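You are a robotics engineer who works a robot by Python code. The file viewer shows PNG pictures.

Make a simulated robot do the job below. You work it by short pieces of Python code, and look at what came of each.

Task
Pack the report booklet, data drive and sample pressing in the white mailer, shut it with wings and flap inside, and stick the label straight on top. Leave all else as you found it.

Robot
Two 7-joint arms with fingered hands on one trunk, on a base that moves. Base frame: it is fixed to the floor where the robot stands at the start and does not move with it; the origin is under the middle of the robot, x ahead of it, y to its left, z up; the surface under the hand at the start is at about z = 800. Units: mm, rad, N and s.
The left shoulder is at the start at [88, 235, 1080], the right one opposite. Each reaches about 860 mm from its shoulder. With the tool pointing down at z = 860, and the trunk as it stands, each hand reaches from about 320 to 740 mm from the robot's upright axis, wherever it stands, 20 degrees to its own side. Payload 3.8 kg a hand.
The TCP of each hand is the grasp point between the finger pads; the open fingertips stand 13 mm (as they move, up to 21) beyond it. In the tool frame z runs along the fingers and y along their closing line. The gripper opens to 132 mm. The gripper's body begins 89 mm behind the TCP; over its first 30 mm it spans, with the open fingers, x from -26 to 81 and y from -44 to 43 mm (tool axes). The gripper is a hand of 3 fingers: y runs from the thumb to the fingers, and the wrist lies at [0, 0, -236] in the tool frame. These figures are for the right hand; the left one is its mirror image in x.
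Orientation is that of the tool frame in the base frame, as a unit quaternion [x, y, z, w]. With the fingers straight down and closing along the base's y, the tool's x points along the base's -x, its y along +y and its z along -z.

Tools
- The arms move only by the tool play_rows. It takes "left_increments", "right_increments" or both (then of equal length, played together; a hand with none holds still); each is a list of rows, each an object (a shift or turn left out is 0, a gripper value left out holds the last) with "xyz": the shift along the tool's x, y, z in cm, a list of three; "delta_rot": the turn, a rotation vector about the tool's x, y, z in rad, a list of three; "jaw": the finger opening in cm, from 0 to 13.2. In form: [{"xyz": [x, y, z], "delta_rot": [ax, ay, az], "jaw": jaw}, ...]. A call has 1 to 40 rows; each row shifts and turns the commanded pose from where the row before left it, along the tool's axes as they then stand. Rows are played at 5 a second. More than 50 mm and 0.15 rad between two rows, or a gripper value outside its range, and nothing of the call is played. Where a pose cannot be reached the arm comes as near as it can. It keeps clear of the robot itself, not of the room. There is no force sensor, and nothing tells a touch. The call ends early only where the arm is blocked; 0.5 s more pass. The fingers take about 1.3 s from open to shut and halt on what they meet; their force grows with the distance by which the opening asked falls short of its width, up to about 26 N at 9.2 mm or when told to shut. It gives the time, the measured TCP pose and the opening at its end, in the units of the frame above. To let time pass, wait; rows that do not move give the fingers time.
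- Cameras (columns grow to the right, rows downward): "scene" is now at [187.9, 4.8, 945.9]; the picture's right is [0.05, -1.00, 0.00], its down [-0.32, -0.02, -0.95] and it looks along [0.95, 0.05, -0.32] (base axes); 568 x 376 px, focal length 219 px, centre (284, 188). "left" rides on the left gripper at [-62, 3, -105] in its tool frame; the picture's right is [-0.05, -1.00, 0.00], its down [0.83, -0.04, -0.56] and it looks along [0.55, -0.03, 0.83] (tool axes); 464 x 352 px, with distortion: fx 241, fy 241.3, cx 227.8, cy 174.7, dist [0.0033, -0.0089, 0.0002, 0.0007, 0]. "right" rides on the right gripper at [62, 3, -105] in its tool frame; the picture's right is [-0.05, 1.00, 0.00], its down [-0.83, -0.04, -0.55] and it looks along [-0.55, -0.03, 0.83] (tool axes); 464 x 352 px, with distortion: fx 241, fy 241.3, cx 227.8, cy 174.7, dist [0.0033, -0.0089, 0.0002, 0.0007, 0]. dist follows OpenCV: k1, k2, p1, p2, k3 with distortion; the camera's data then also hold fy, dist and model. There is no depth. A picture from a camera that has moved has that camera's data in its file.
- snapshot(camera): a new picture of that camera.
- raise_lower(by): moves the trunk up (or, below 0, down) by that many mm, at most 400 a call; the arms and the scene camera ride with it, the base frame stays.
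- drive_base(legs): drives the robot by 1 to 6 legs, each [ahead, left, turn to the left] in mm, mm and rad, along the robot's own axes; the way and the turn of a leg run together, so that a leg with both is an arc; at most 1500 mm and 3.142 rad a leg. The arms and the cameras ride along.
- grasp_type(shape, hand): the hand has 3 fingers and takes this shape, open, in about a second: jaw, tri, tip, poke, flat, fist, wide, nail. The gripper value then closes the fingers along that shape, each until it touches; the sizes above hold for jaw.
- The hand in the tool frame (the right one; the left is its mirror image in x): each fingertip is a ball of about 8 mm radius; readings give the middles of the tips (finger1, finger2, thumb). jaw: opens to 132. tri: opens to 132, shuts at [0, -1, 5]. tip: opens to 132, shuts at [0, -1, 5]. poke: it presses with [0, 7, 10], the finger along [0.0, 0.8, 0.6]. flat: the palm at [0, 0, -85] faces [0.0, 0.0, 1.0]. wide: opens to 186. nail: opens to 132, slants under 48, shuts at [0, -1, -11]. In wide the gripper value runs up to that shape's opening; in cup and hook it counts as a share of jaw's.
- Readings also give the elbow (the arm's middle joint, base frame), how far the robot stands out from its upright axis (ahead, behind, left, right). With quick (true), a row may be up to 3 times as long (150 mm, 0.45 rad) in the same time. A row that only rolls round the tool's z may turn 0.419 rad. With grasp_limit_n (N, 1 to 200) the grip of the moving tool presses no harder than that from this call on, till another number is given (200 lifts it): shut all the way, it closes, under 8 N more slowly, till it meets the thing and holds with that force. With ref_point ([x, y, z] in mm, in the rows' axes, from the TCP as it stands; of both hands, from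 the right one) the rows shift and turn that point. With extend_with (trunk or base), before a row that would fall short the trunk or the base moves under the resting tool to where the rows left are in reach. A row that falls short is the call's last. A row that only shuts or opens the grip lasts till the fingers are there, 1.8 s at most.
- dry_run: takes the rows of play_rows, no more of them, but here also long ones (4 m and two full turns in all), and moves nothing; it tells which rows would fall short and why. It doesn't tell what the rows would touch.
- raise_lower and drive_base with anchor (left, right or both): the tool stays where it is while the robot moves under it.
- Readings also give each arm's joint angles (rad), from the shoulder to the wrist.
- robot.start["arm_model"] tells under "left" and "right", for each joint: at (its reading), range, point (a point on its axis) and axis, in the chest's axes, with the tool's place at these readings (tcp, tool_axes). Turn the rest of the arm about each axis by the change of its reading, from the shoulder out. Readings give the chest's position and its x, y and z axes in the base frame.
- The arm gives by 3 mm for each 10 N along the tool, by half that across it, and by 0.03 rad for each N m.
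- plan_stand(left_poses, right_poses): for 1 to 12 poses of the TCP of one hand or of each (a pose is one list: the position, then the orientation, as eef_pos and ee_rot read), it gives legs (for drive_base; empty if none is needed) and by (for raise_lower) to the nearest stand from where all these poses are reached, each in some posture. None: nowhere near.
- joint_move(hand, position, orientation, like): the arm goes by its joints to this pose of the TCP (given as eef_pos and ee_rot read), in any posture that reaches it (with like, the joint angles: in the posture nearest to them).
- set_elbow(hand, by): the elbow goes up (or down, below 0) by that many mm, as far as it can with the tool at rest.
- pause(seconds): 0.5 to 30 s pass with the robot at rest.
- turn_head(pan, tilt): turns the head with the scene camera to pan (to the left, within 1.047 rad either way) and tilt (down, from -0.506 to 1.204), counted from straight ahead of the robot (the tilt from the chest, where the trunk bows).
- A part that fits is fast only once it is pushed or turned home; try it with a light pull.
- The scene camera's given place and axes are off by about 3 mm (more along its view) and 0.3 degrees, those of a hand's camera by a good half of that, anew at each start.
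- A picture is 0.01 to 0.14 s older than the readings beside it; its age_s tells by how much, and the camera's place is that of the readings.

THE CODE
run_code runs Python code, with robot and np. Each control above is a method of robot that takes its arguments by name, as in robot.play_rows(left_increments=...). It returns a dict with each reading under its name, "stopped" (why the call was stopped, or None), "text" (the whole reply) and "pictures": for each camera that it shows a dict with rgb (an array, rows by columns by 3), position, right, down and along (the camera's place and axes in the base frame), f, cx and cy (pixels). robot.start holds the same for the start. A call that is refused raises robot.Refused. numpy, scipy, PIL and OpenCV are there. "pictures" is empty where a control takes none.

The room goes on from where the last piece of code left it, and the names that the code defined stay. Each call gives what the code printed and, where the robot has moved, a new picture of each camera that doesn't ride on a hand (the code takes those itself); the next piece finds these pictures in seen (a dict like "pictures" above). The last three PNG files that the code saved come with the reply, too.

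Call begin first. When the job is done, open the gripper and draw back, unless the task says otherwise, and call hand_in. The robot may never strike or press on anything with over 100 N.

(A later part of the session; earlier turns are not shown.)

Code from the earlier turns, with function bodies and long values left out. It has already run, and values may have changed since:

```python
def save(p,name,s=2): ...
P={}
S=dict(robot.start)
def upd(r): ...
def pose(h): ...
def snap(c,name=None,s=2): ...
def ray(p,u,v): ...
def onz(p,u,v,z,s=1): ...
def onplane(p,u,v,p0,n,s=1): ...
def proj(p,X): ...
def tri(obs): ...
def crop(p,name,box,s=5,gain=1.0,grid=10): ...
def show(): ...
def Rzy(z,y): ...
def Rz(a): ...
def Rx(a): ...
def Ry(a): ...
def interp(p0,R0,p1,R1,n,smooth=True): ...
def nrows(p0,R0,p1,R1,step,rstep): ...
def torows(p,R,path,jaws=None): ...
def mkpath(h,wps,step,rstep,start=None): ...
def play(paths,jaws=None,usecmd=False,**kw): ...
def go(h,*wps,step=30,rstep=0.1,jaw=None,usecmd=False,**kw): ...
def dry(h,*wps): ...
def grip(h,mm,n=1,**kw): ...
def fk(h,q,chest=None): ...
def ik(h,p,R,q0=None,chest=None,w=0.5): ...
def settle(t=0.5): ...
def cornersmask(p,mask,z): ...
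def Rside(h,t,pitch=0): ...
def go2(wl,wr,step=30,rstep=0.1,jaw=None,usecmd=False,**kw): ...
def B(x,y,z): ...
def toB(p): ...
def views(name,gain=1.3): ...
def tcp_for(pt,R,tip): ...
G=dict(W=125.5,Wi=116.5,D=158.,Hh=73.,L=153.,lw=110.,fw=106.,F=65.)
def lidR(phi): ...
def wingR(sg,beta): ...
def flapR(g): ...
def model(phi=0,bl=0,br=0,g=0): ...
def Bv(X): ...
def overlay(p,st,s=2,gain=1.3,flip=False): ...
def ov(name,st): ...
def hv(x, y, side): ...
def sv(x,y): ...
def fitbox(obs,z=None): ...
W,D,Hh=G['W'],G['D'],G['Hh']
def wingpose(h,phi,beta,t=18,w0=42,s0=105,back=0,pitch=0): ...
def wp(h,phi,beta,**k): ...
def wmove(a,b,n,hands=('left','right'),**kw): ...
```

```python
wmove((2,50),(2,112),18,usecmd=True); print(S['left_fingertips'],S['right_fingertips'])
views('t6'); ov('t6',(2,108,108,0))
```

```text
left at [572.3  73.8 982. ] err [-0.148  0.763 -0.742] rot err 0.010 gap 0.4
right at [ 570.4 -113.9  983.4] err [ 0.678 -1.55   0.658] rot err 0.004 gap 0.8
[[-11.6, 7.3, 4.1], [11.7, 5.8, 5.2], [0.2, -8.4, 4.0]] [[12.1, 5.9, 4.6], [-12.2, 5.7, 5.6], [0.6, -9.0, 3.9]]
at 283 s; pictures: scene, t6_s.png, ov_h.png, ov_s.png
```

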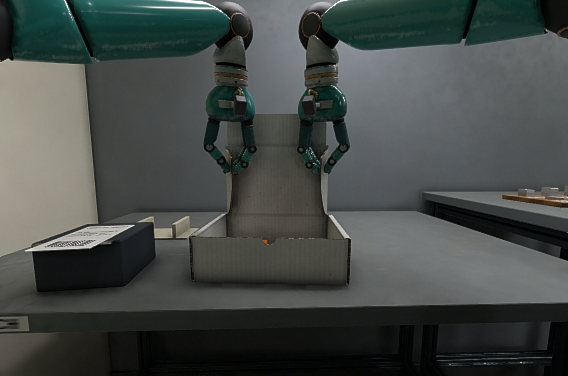

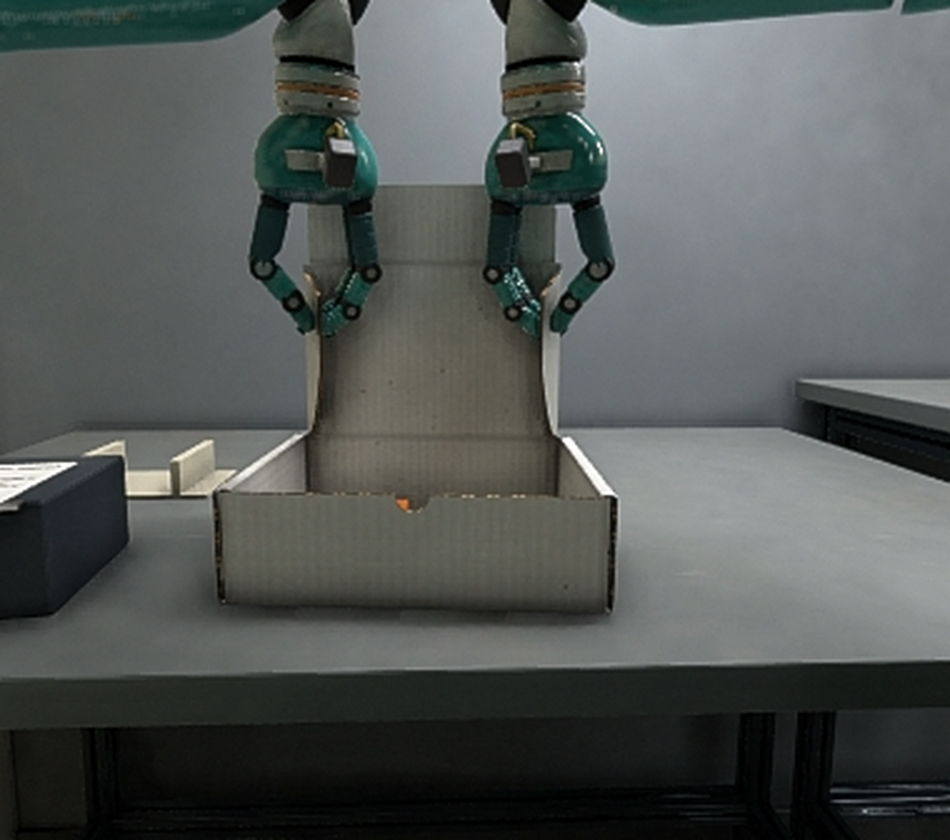

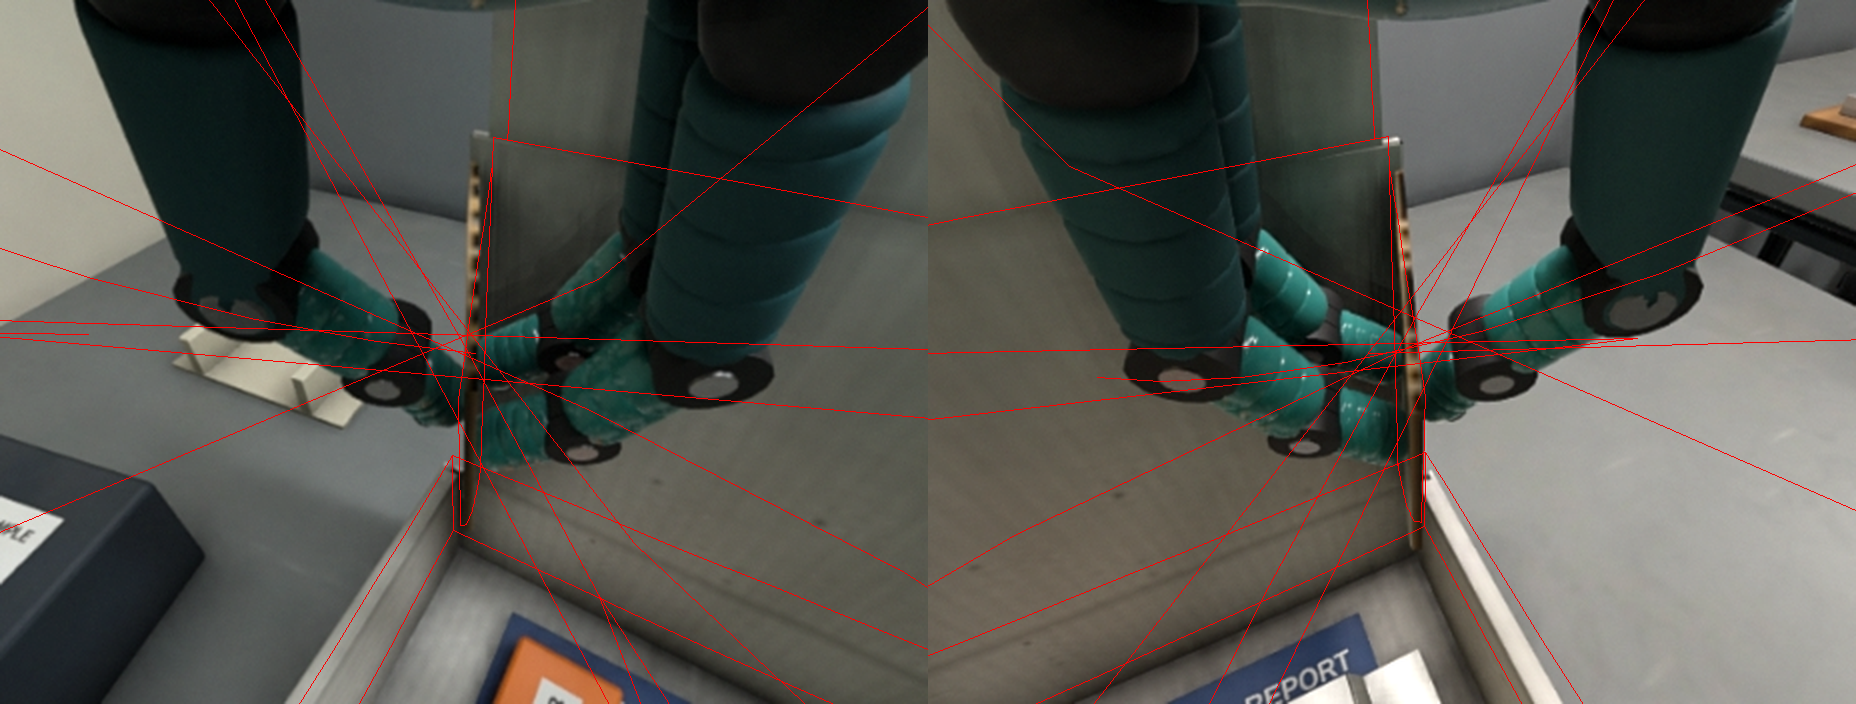

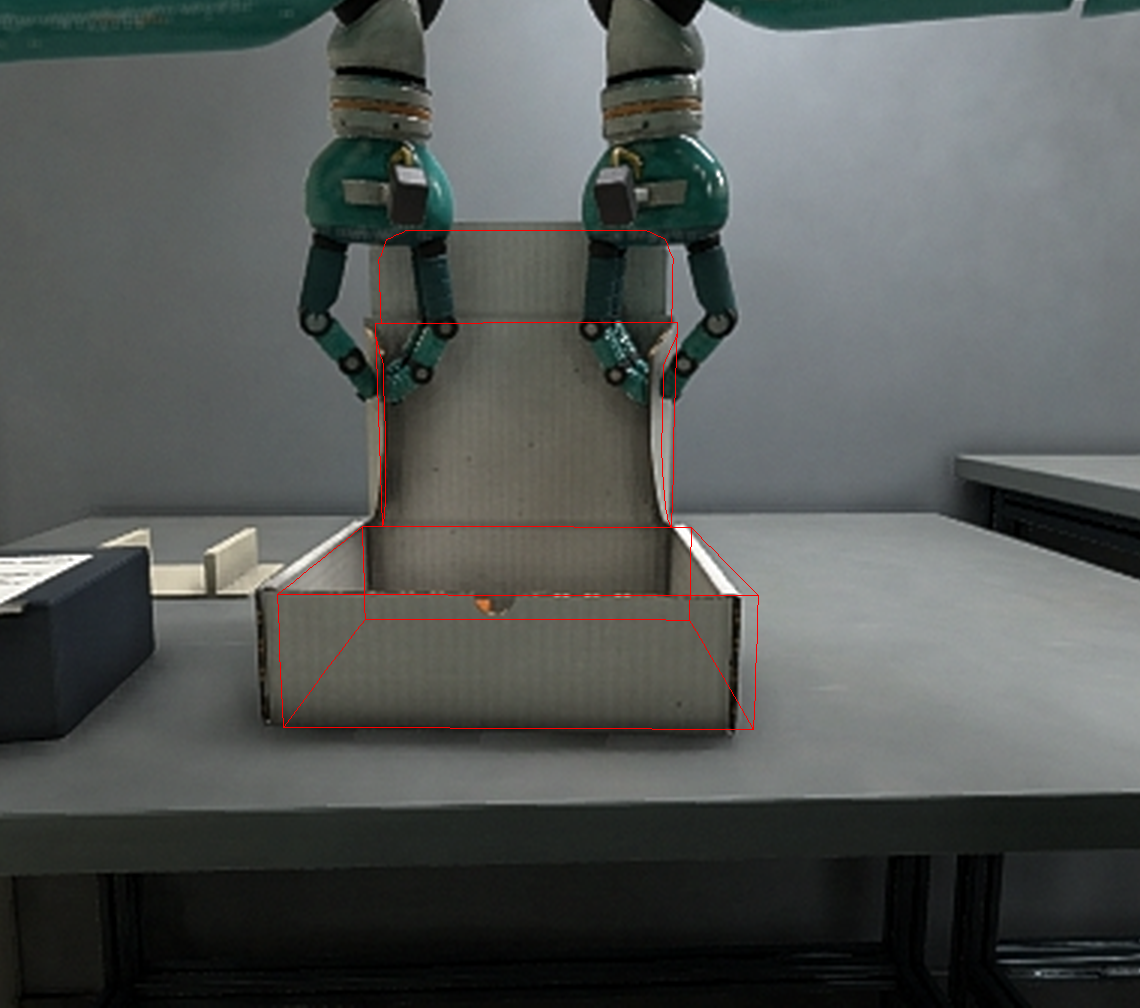

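```python
wmove((2,112),(2,90),6,usecmd=True)
r=upd(robot.play_rows(left_increments=[{'jaw':j} for j in (1,2,3,4.5)]+[{},{}],right_increments=[{'jaw':j} for j in (1,2,3,4.5)]+[{},{}]))
settle(1); views('t7')
```

```text
left at [570.1  90.1 983.5] err [0.862 0.217 0.879] rot err 0.008 gap 0.4
right at [ 565.6 -130.   982.3] err [-0.418 -0.906 -0.321] rot err 0.008 gap 0.9
at 289 s; pictures: scene, t7_h.png, t7_s.png
```

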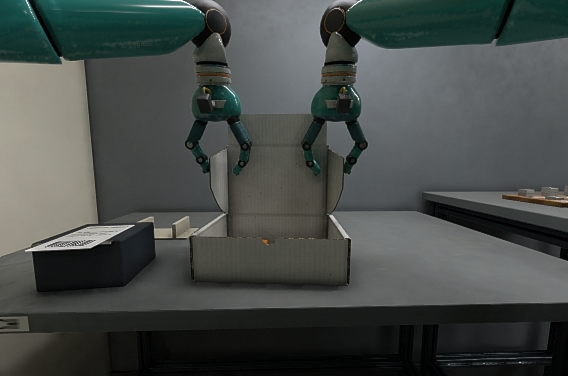

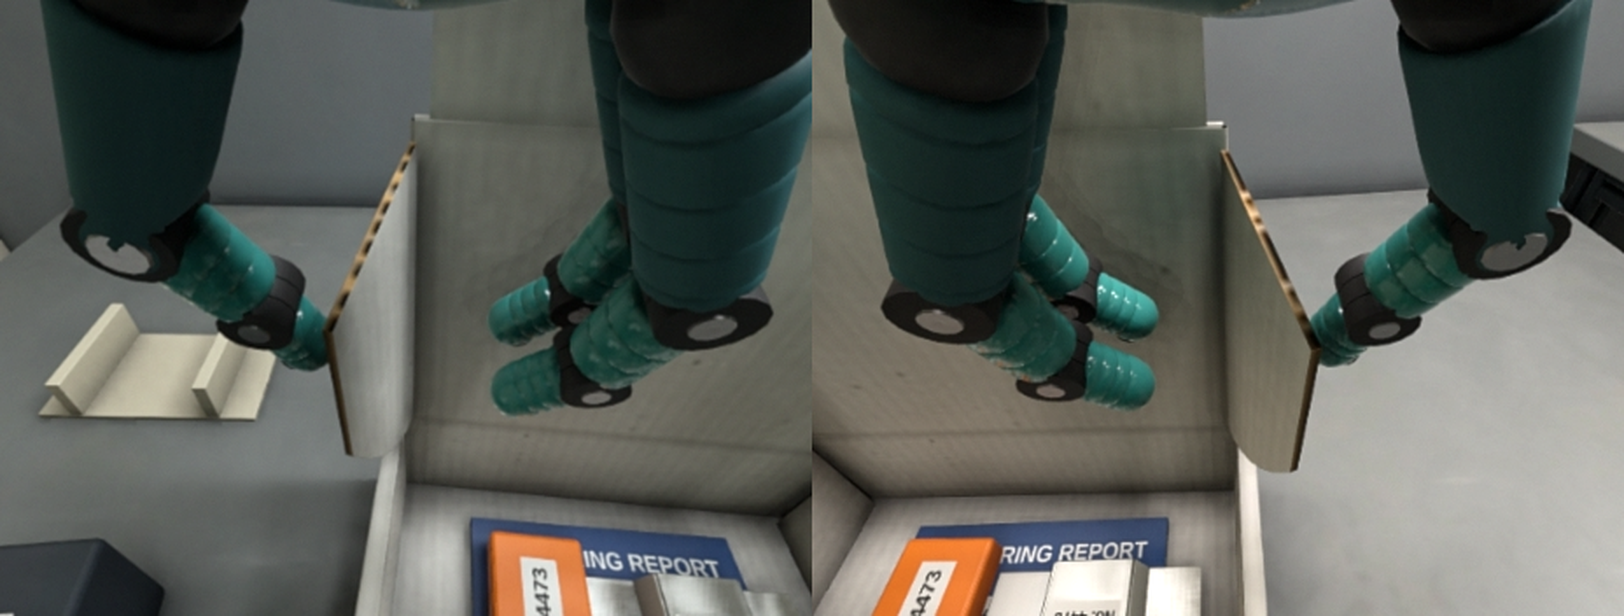

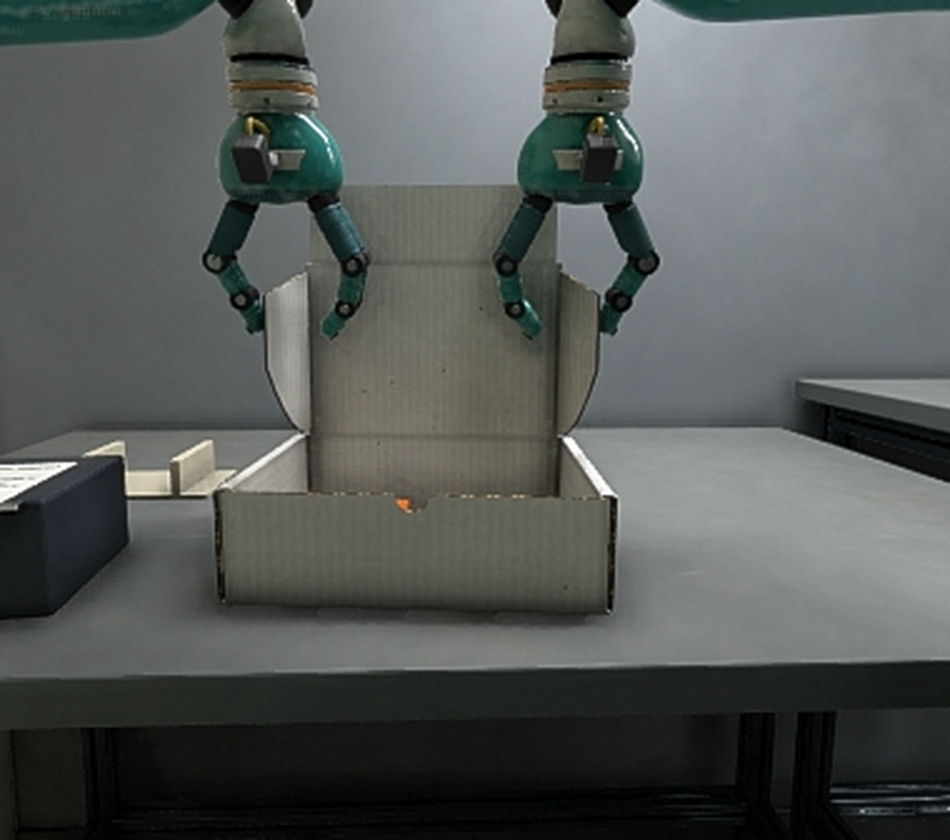

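```python
wmove((2,90),(2,45),12,usecmd=True); settle(1); views('t8')
```

```text
left at [582.1 122.9 983.8] err [-0.406  1.288  0.732] rot err 0.005 gap 45.2
right at [ 578.8 -159.7  983.1] err [0.453 1.499 0.032] rot err 0.006 gap 44.6
at 293 s; pictures: scene, t8_h.png, t8_s.png
```

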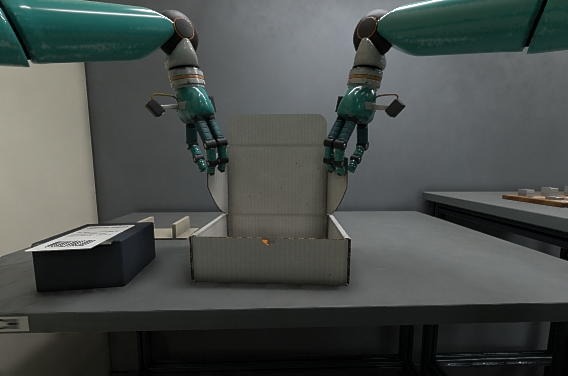

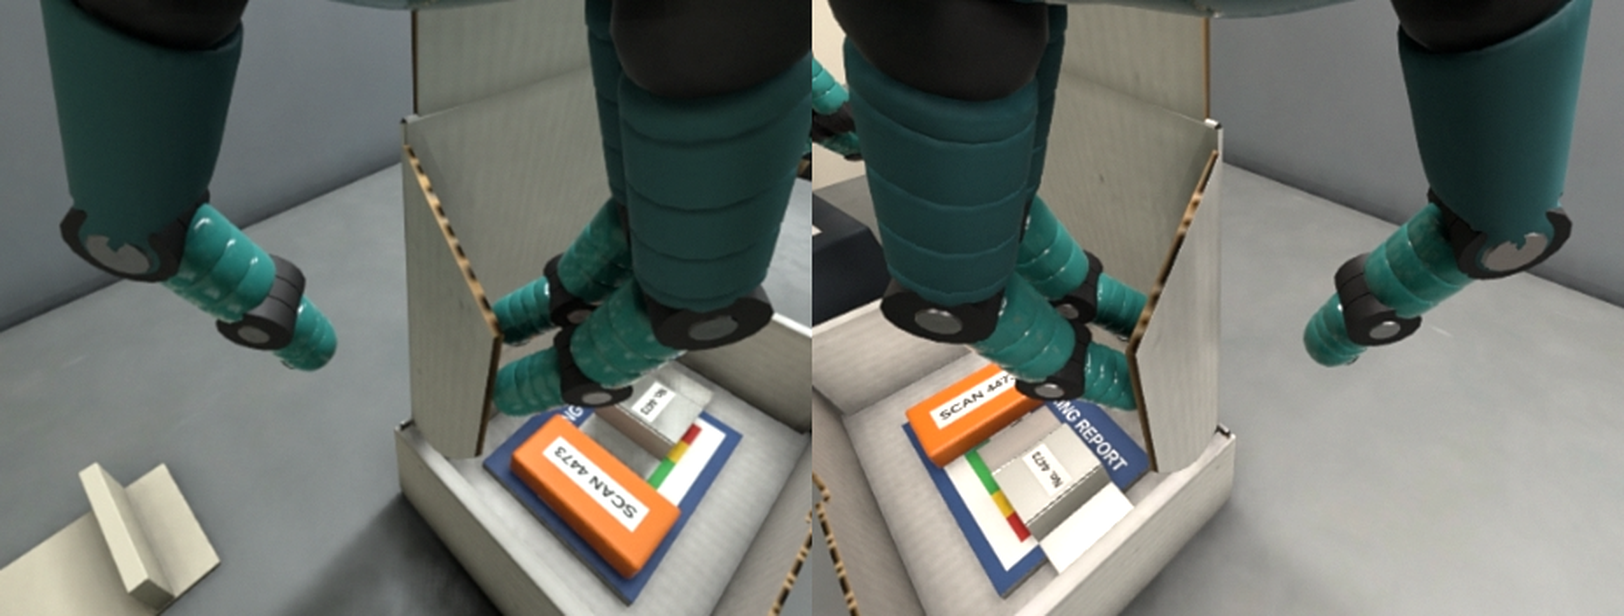

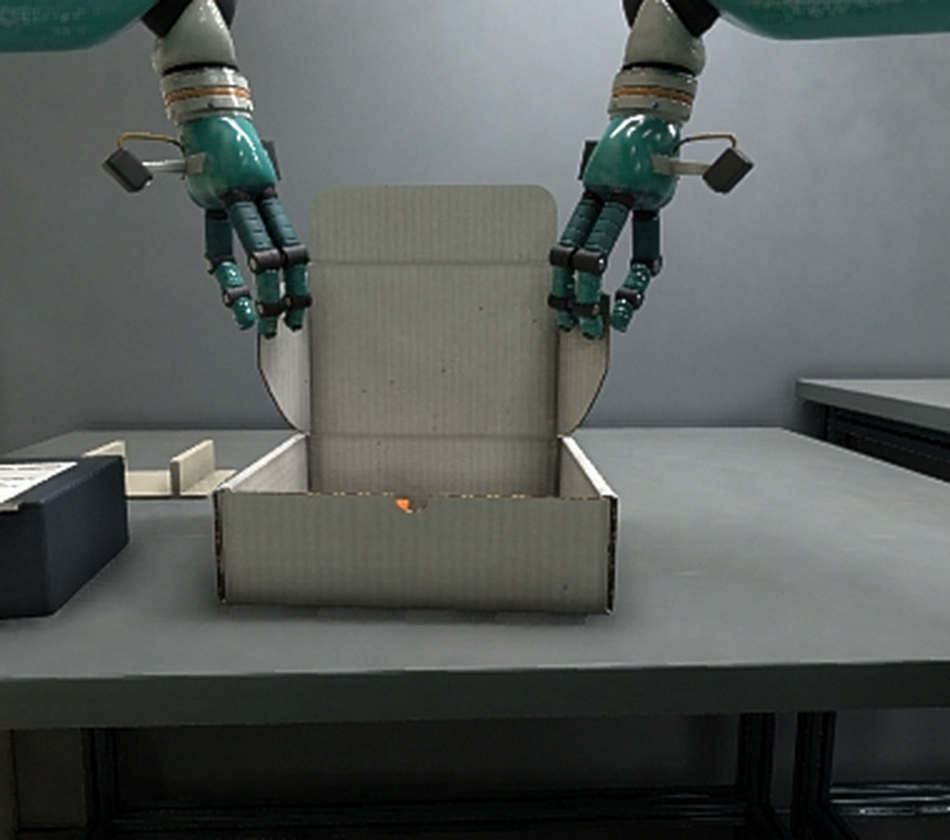

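```python
wmove((2,45),(2,62),5,usecmd=True)
go2([wp('left',2,62,w0=110,s0=115)],[wp('right',2,62,w0=110,s0=115)],step=12)
go2([wp('left',2,0,w0=110,s0=130,t=35)],[wp('right',2,0,w0=110,s0=130,t=35)],step=20,jaw=60); settle(); views('t9'); show()
```

```text
left at [576.  110.8 983.1] err [ 1.429 -0.161  0.303] rot err 0.006 gap 45.2
right at [ 573.  -150.3  983.7] err [2.272 0.02  0.903] rot err 0.004 gap 44.6
left at [514.8 142.1 989.7] err [-1.645 -0.704 -1.057] rot err 0.005 gap 45.2
right at [ 509.1 -181.6  988.8] err [-2.591 -1.16  -1.957] rot err 0.009 gap 44.6
left at [ 614.8  202.2 1010.7] err [ 0.343 -0.111  2.258] rot err 0.007 gap 59.4
right at [ 608.7 -241.1 1010.8] err [0.789 1.703 2.358] rot err 0.008 gap 59.7
left [ 615.   202.5 1010.6] x [-0.033 -0.822  0.569] y [-0.999  0.016 -0.035] z [ 0.019 -0.57  -0.822] gap 59.4 q [1.902, 0.869, -0.724, 0.546, 1.73, -1.785, -2.962]
right [ 609.5 -239.9 1009.1] x [ 0.012 -0.817 -0.577] y [-0.999  0.01  -0.035] z [ 0.035  0.577 -0.816] gap 59.7 q [1.883, 0.923, -0.843, 0.71, 1.873, -1.693, -2.847]
t 299.2 base [-63.5, -31.0, -0.007] trunk [-391.0, 91.0]
at 299 s; pictures: scene, t9_h.png, t9_s.png
```

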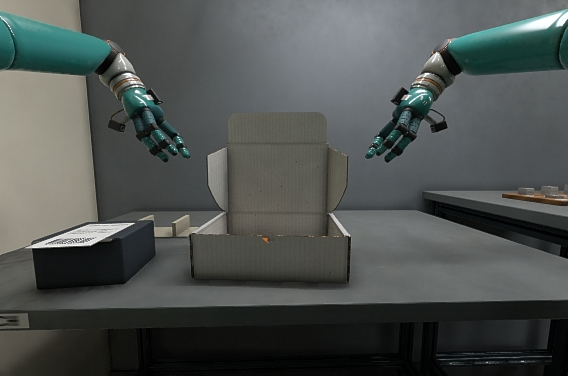

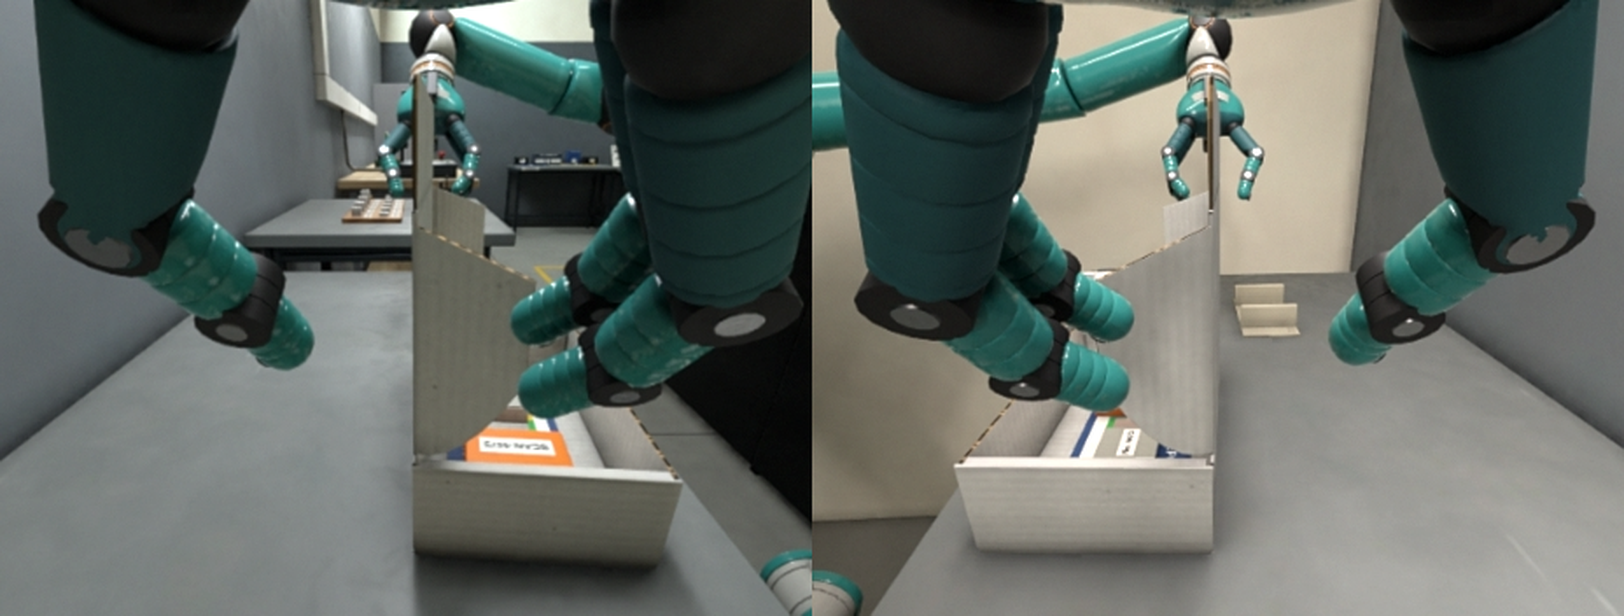

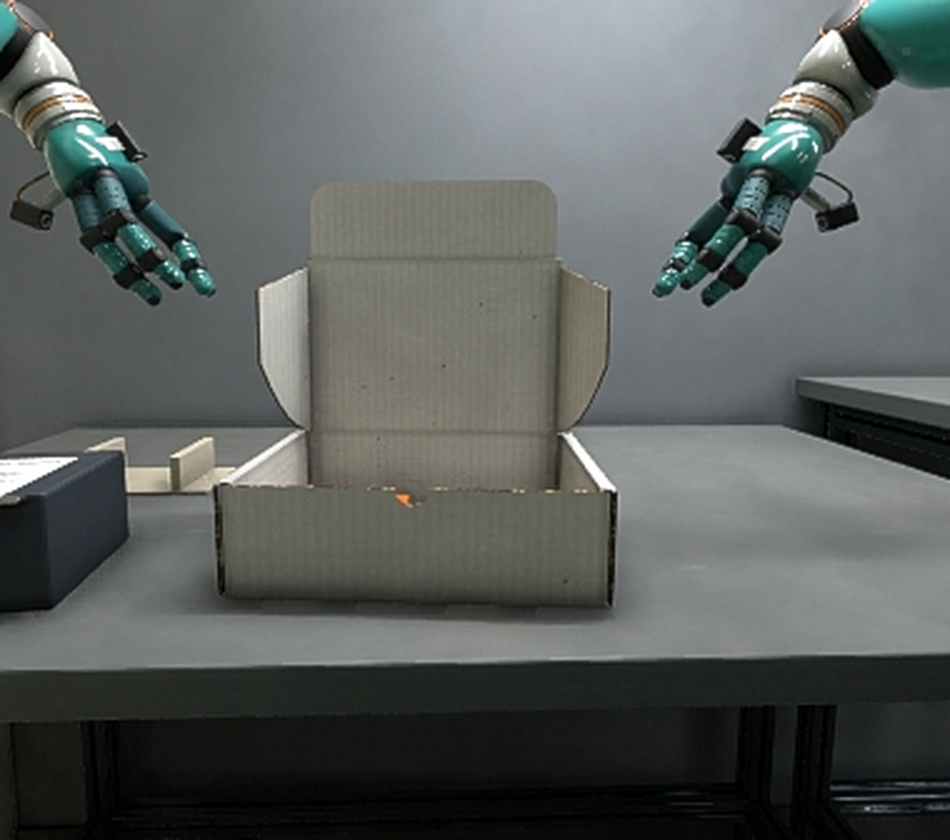

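```python
l,r_,s=P['t9l'],P['t9r'],P['t9s']
v=fitbox([(l,hv(683,482,'l'),(-D,W,0),1),(l,hv(413,464,'l'),(1,W,0),1),(l,hv(414,551,'l'),(1,W,-Hh),1),(l,hv(659,567,'l'),(-D,W,-Hh),1),
 (r_,hv(954,465,'r'),(-D,-W,0),1),(r_,hv(1215,465,'r'),(1,-W,0),1),(r_,hv(1212,551,'r'),(1,-W,-Hh),1),(r_,hv(977,549,'r'),(-D,-W,-Hh),1),
 (s,sv(215,486),(-D,W,0),.5),(s,sv(618,492),(-D,-W,0),.5)])
H0=v[:3]; PSI=v[3]; RB=Rz(PSI); G['lw']=111.; G['L']=155.; ov('t9',(1,63,63,0))
def flappose(h,phi,g,t=35,lat=68,f0=46,back=0):
    sg=1 if h=='left' else -1; tr=np.radians(t)
    R=RB*lidR(phi)*flapR(g)*Rzy([0,-sg*np.sin(tr),-np.cos(tr)],[-1,0,0])
    pt=Bv(lidR(phi).apply(flapR(g).apply([0,sg*lat,f0])+[0,0,G['L']])+[-1,0,0])
    return pt-R.apply([0,-0.5,4.5+back]),R
c0=np.array(S['chest position']);A0=np.array(S['chest axes']).T
for dx in (50,):
  for h in('left','right'):
    q=None
    for phi,g,lat in [(1,0,150),(1,0,68),(3,30,68),(4,60,68),(5,90,68),(5,112,68)]:
        p,R=flappose(h,phi,g,lat=lat); q,e,er=ik(h,p,R,q,chest=(c0+[dx,0,0],A0)); pts=fk(h,q,(c0+[dx,0,0],A0))[2]
        print(phi,g,p,q,round(e,1),round(er,3),'elbow',pts[3].round(),'wrist',pts[5].round())
```

```text
[612.262 -15.499 877.349  -0.043] [-0.3  1.7  0.4 -1.5  0.8 -1.2  1.1 -0.1  0.7  0.3  1.6  0.7 -0.4  0.5 -0.2 -1.2  0.1  0.1  0.6 -0.2  1. ]
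1 0 [ 613.759  137.159 1081.995] [ 1.905  0.941 -0.67   0.954  1.831 -1.814 -2.588] 0.0 0.0 elbow [ 362.  342. 1134.] wrist [ 616.  273. 1276.]
1 0 [ 610.231   55.235 1081.995] [ 1.939  0.824 -0.697  1.015  1.803 -1.73  -2.445] 0.0 0.0 elbow [ 377.  306. 1132.] wrist [ 613.  191. 1276.]
3 30 [ 578.74    56.591 1073.534] [ 1.606  1.061 -0.515  1.787  1.514 -1.336 -2.331] 0.0 0.0 elbow [ 330.  399. 1073.] wrist [ 479.  197. 1236.]
4 60 [ 558.662   57.456 1053.303] [ 1.209  1.095 -0.366  2.217  0.95  -1.005 -2.309] 0.0 0.0 elbow [277. 439. 997.] wrist [ 391.  200. 1138.]
5 90 [ 551.395   57.769 1026.93 ] [ 0.79   0.843 -0.29   2.276  0.32  -0.568 -2.56 ] 0.0 0.0 elbow [205. 416. 876.] wrist [ 365.  202. 1010.]
5 112 [ 556.8     57.536 1008.756] [ 0.661  0.643 -0.283  2.06   0.074 -0.038 -2.794] 0.0 0.0 elbow [168. 375. 822.] wrist [390. 200. 921.]
1 0 [ 600.631 -167.72  1081.995] [ 1.922  1.006 -0.808  1.141  1.936 -1.655 -2.409] 0.0 0.0 elbow [ 350. -418. 1141.] wrist [ 591. -303. 1276.]
1 0 [ 604.159  -85.796 1081.995] [ 1.986  0.856 -0.851  1.119  1.886 -1.584 -2.302] 0.0 0.0 elbow [ 371. -370. 1145.] wrist [ 595. -221. 1276.]
3 30 [ 572.668  -84.44  1073.534] [ 1.76   1.097 -0.747  1.848  1.475 -1.215 -2.116] 0.0 0.0 elbow [ 331. -453. 1110.] wrist [ 461. -215. 1236.]
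4 60 [ 552.59   -83.576 1053.303] [ 1.437  1.129 -0.663  2.27   0.741 -1.043 -1.965] 0.0 0.0 elbow [ 300. -485. 1042.] wrist [ 373. -212. 1138.]
5 90 [ 545.323  -83.263 1026.93 ] [ 1.002  0.94  -0.619  2.324 -0.137 -0.772 -2.049] 0.0 0.0 elbow [ 247. -478.  920.] wrist [ 347. -210. 1010.]
5 112 [ 550.728  -83.496 1008.756] [ 0.703  0.57  -0.399  2.1   -0.629 -0.219 -2.22 ] 0.0 0.0 elbow [ 175. -408.  812.] wrist [ 373. -212.  921.]
at 299 s; pictures: ov_h.png, ov_s.png
```

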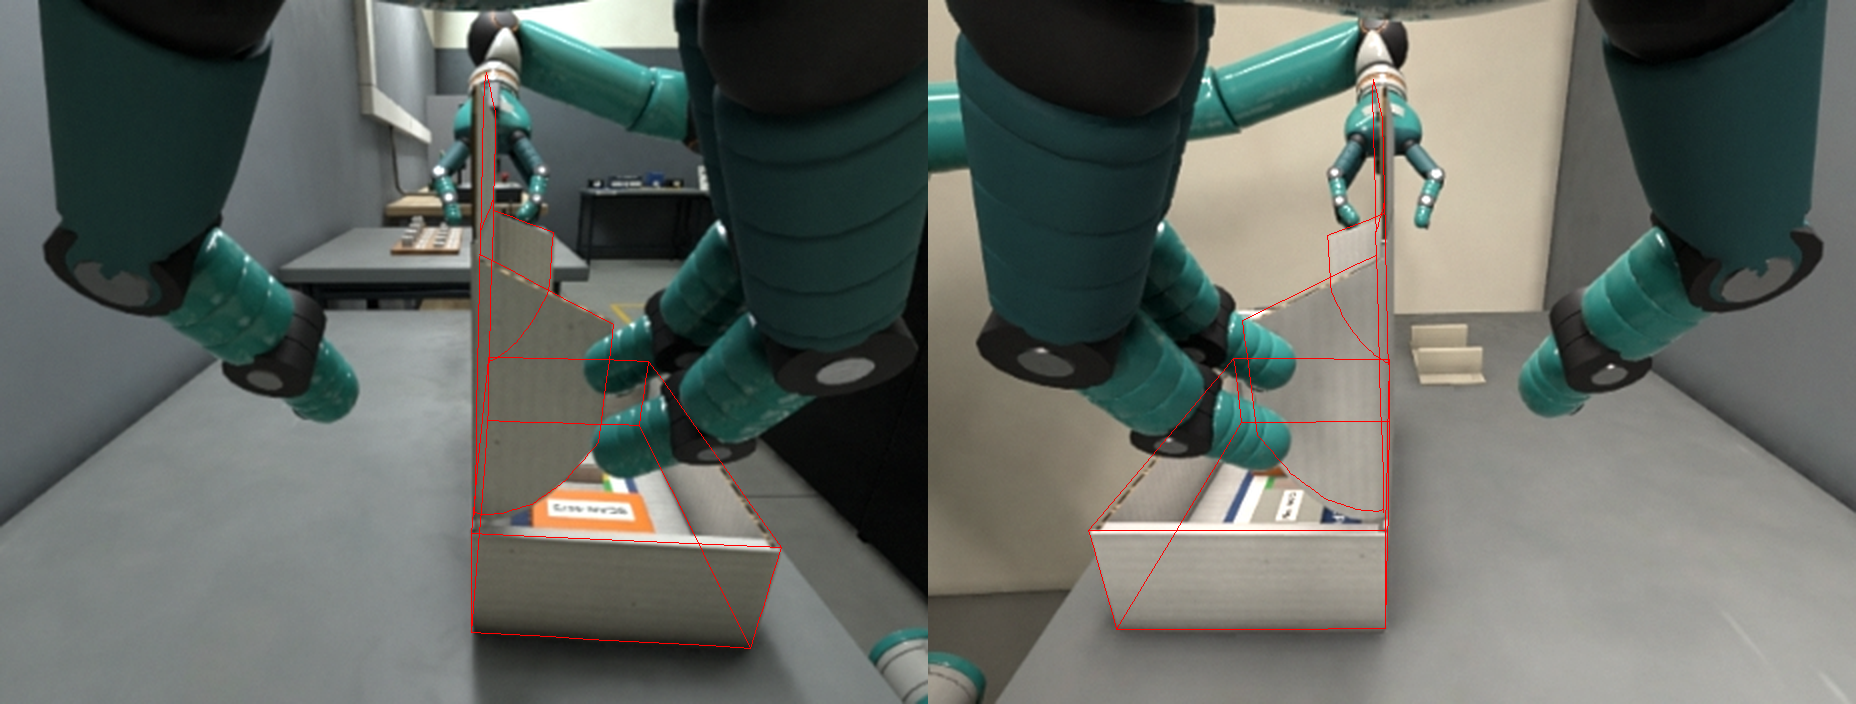

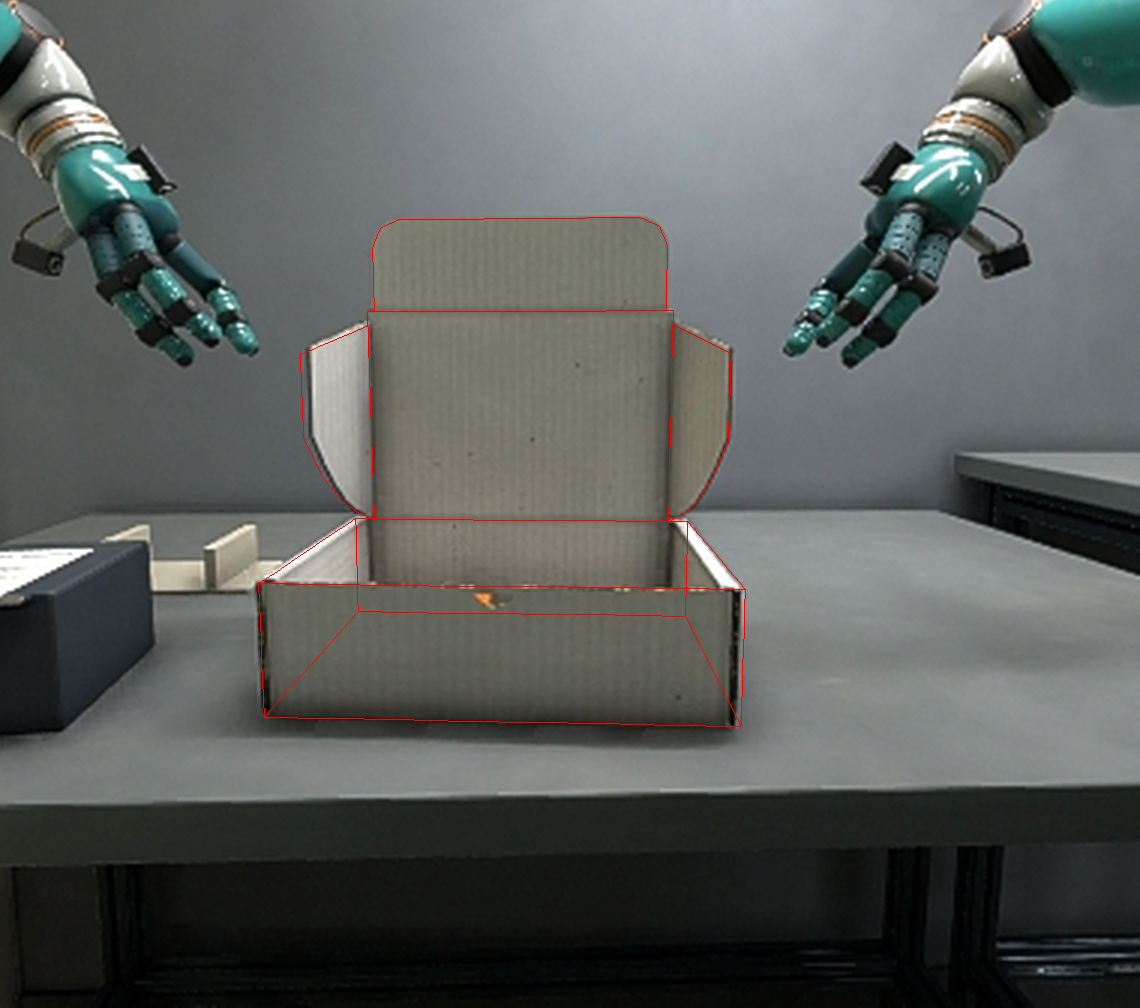

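```python
go2([([560,210,1060],flappose('left',0,0)[1])],[([550,-245,1060],flappose('right',0,0)[1])],step=25,jaw=45)
r=upd(robot.drive_base(legs=[[40,12,-0.03]]))
for h in('left','right'): dry(h,*[flappose(h,a,b,lat=c) for a,b,c in [(0,0,150),(0,0,68),(0,30,68),(0,60,68),(0,90,68),(0,106,68)]])
go2([flappose('left',0,0,lat=150)],[flappose('right',0,0,lat=150)],step=20)
go2([flappose('left',0,0,lat=68)],[flappose('right',0,0,lat=68)],step=12); settle(); views('t10'); show()
```

```text
left at [ 561.9  209.2 1056.5] err [ 1.9 -0.8 -3.5] rot err 0.005 gap 45.1
right at [ 548.4 -245.3 1059.4] err [-1.6 -0.3 -0.6] rot err 0.003 gap 44.5
every row is in reach
left fingertips at the last pose, as now bent (base frame): [[586.0, 63.0, 993.0], [571.0, 44.0, 989.0], [561.0, 55.0, 1050.0]]
every row is in reach
right fingertips at the last pose, as now bent (base frame): [[579.0, -91.0, 993.0], [567.0, -71.0, 990.0], [554.0, -81.0, 1050.0]]
left at [ 616.1  136.8 1084. ] err [-1.227 -0.206  1.965] rot err 0.002 gap 44.9
right at [ 604.7 -167.  1083.1] err [0.5   0.874 1.065] rot err 0.001 gap 44.7
left at [ 614.    55.5 1079.6] err [ 0.2    0.418 -2.435] rot err 0.005 gap 44.9
right at [ 606.1  -86.1 1083.1] err [-1.628 -0.15   1.065] rot err 0.002 gap 44.7
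left [ 614.1   55.7 1079.5] x [-0.037 -0.819  0.572] y [-0.999  0.042 -0.004] z [-0.02  -0.572 -0.82 ] gap 44.9 q [1.944, 0.815, -0.709, 0.951, 1.794, -1.733, -2.464]
right [ 606.1  -86.2 1083. ] x [-0.036 -0.818 -0.575] y [-0.999  0.045 -0.001] z [ 0.026  0.574 -0.818] gap 44.7 q [2.018, 0.784, -0.866, 0.967, 1.885, -1.621, -2.393]
t 305.4 base [-25.3, -15.0, -0.036] trunk [-390.0, 92.0]
at 305 s; pictures: scene, t10_h.png, t10_s.png
```

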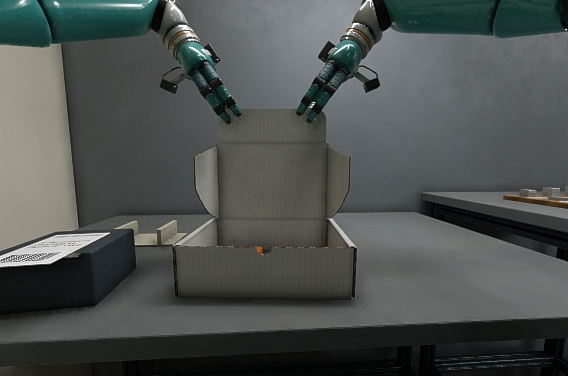

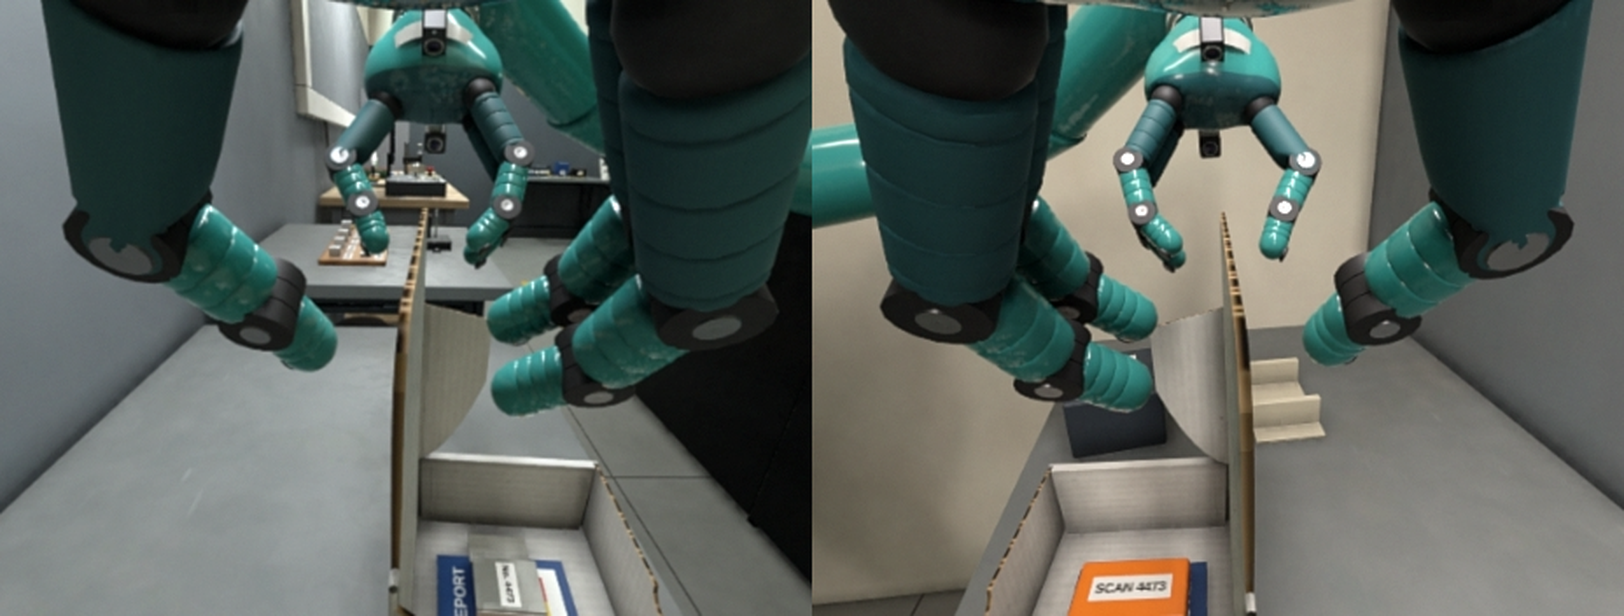

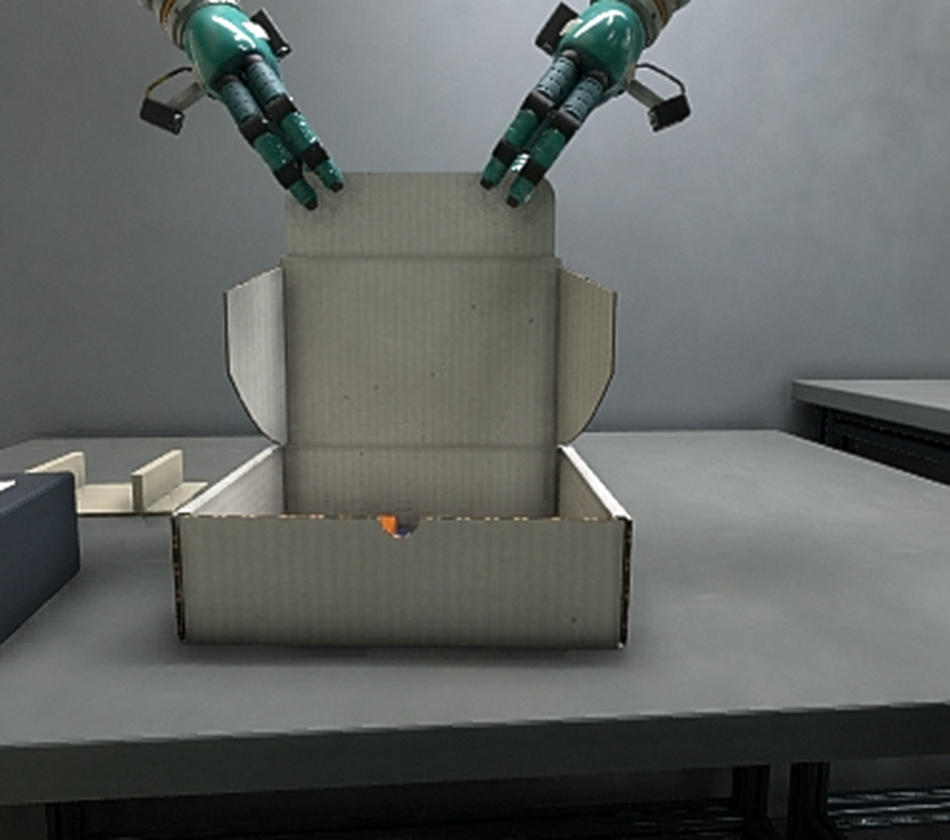

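```python
def fp(h,phi,g,**k): return flappose(h,phi,g,**{**dict(f0=43),**k})
def fmove(a,b,n,hands=('left','right'),**kw):
    return play({h:[fp(h,a[0]+(b[0]-a[0])*i/n,a[1]+(b[1]-a[1])*i/n) for i in range(1,n+1)] for h in hands},**kw)
go2([fp('left',0,0)],[fp('right',0,0)],jaw=16)
r=upd(robot.play_rows(left_increments=[{'jaw':0},{},{}],right_increments=[{'jaw':0},{},{}],grasp_limit_n=18))
print(S['left_fingertips'],S['right_fingertips'])
fmove((0,0),(1,55),16,usecmd=True); print(S['left_fingertips'],S['right_fingertips']); views('t11'); show(); print(S['left_elbow'],S['right_elbow'])
```

```text
left at [ 614.9   55.4 1081.5] err [1.1   0.318 2.465] rot err 0.009 gap 25.8
right at [ 608.7  -87.1 1077.6] err [ 0.972 -1.15  -1.435] rot err 0.001 gap 24.9
[[-12.5, 5.7, 4.4], [11.6, 7.1, 3.4], [-0.5, -8.2, 2.5]] [[12.1, 7.5, 5.0], [-11.5, 7.1, 4.8], [0.2, -7.1, 2.7]]
left at [ 572.9   56.4 1060.8] err [ 0.251 -0.454  2.783] rot err 0.010 gap 0.2
right at [ 565.8  -84.2 1059. ] err [-0.776 -0.022  0.983] rot err 0.013 gap 0.0
[[-11.8, 7.0, 4.9], [12.4, 5.7, 5.5], [0.0, -8.5, 4.0]] [[12.1, 7.5, 5.0], [-11.7, 5.2, 4.4], [0.7, -7.8, 3.4]]
left [ 572.9   56.4 1060.8] x [-0.511 -0.794  0.329] y [-0.562  0.018 -0.827] z [ 0.651 -0.608 -0.455] gap 0.2 q [1.419, 1.223, -0.578, 2.091, 1.145, -0.937, -2.236]
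right [ 565.8  -84.2 1059. ] x [ 0.446 -0.834 -0.325] y [-0.552  0.029 -0.833] z [ 0.704  0.551 -0.448] gap 0.0 q [1.632, 1.19, -0.843, 2.107, 0.993, -0.906, -2.004]
t 311.9 base [-25.3, -15.0, -0.036] trunk [-390.0, 92.0]
[291.8, 446.6, 1062.4] [282.5, -481.8, 1095.6]
at 312 s; pictures: scene, t11_h.png, t11_s.png
```

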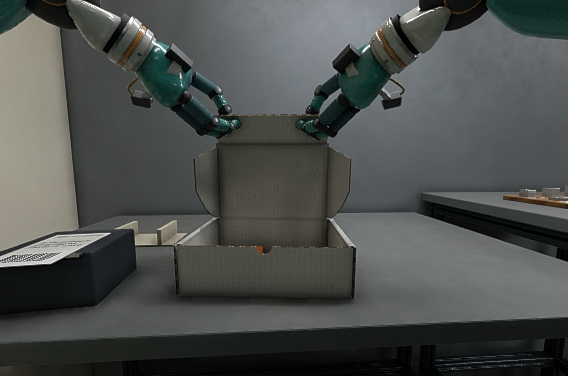

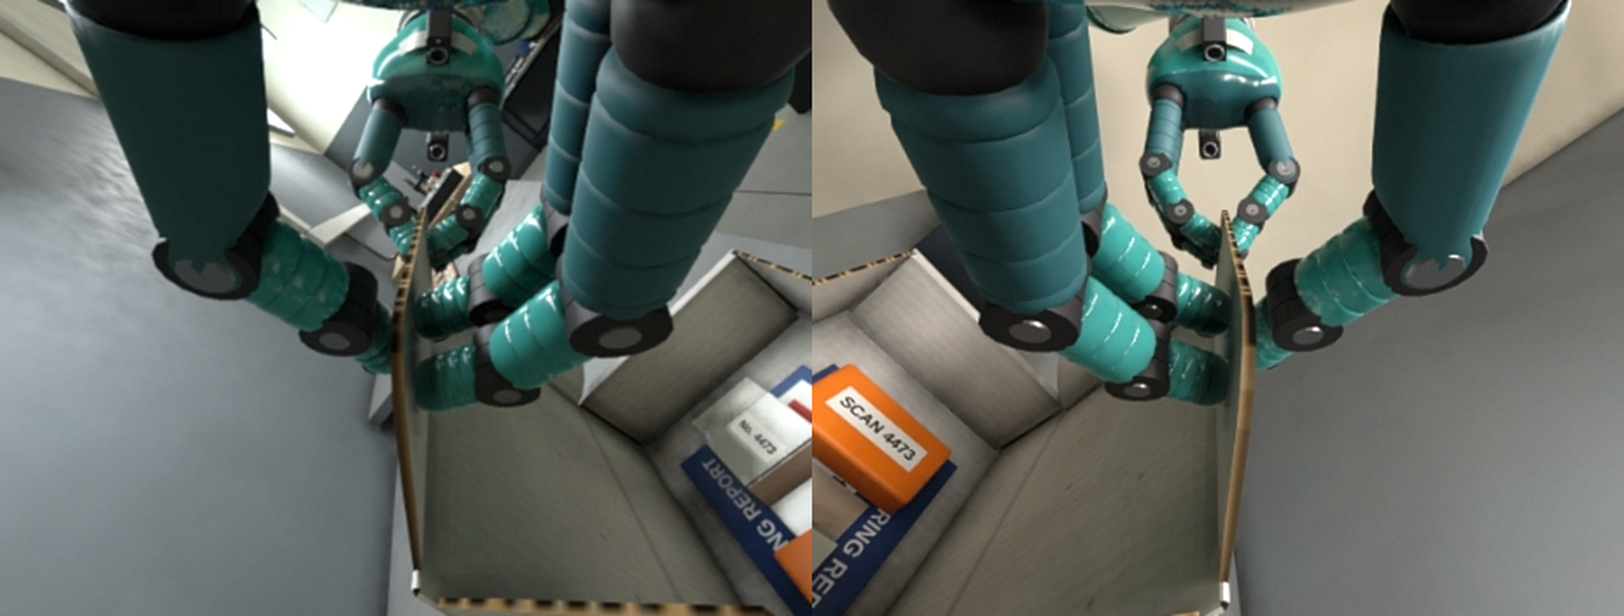

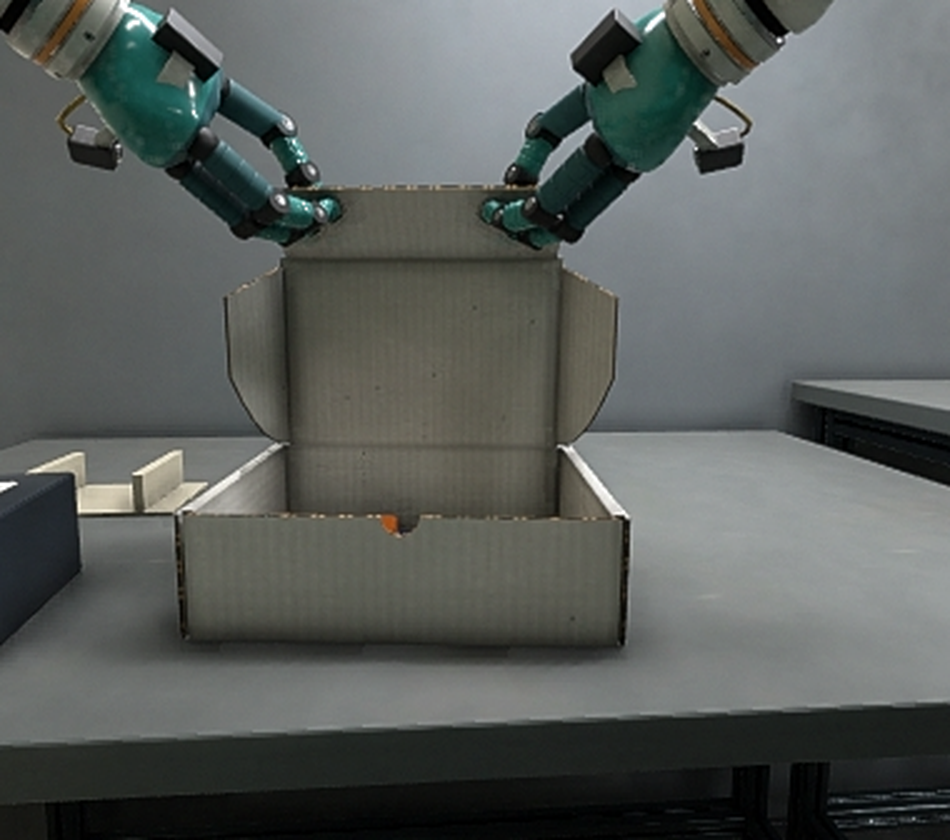

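```python
fmove((1,55),(1,90),12,usecmd=True); print(S['left_fingertips'],S['right_fingertips']); views('t12'); print(S['left_elbow'],S['right_elbow'],fk('left',S['left_joint angles'])[2][5],S['left_joint angles'])
```

```text
left at [ 565.4   56.6 1032.5] err [ 0.43  -0.584  1.49 ] rot err 0.012 gap 0.2
right at [ 556.4  -83.5 1030.8] err [-2.497  0.347 -0.21 ] rot err 0.007 gap 0.0
[[-11.8, 7.0, 4.9], [12.4, 5.7, 5.5], [0.0, -8.5, 4.0]] [[12.1, 7.5, 5.0], [-12.3, 6.7, 4.9], [0.7, -7.8, 3.4]]
[237.0, 449.6, 940.5] [252.1, -482.9, 972.2] [ 379.03   201.998 1029.185] [0.941, 1.047, -0.463, 2.236, 0.183, -0.574, -2.173]
at 315 s; pictures: scene, t12_h.png, t12_s.png
```

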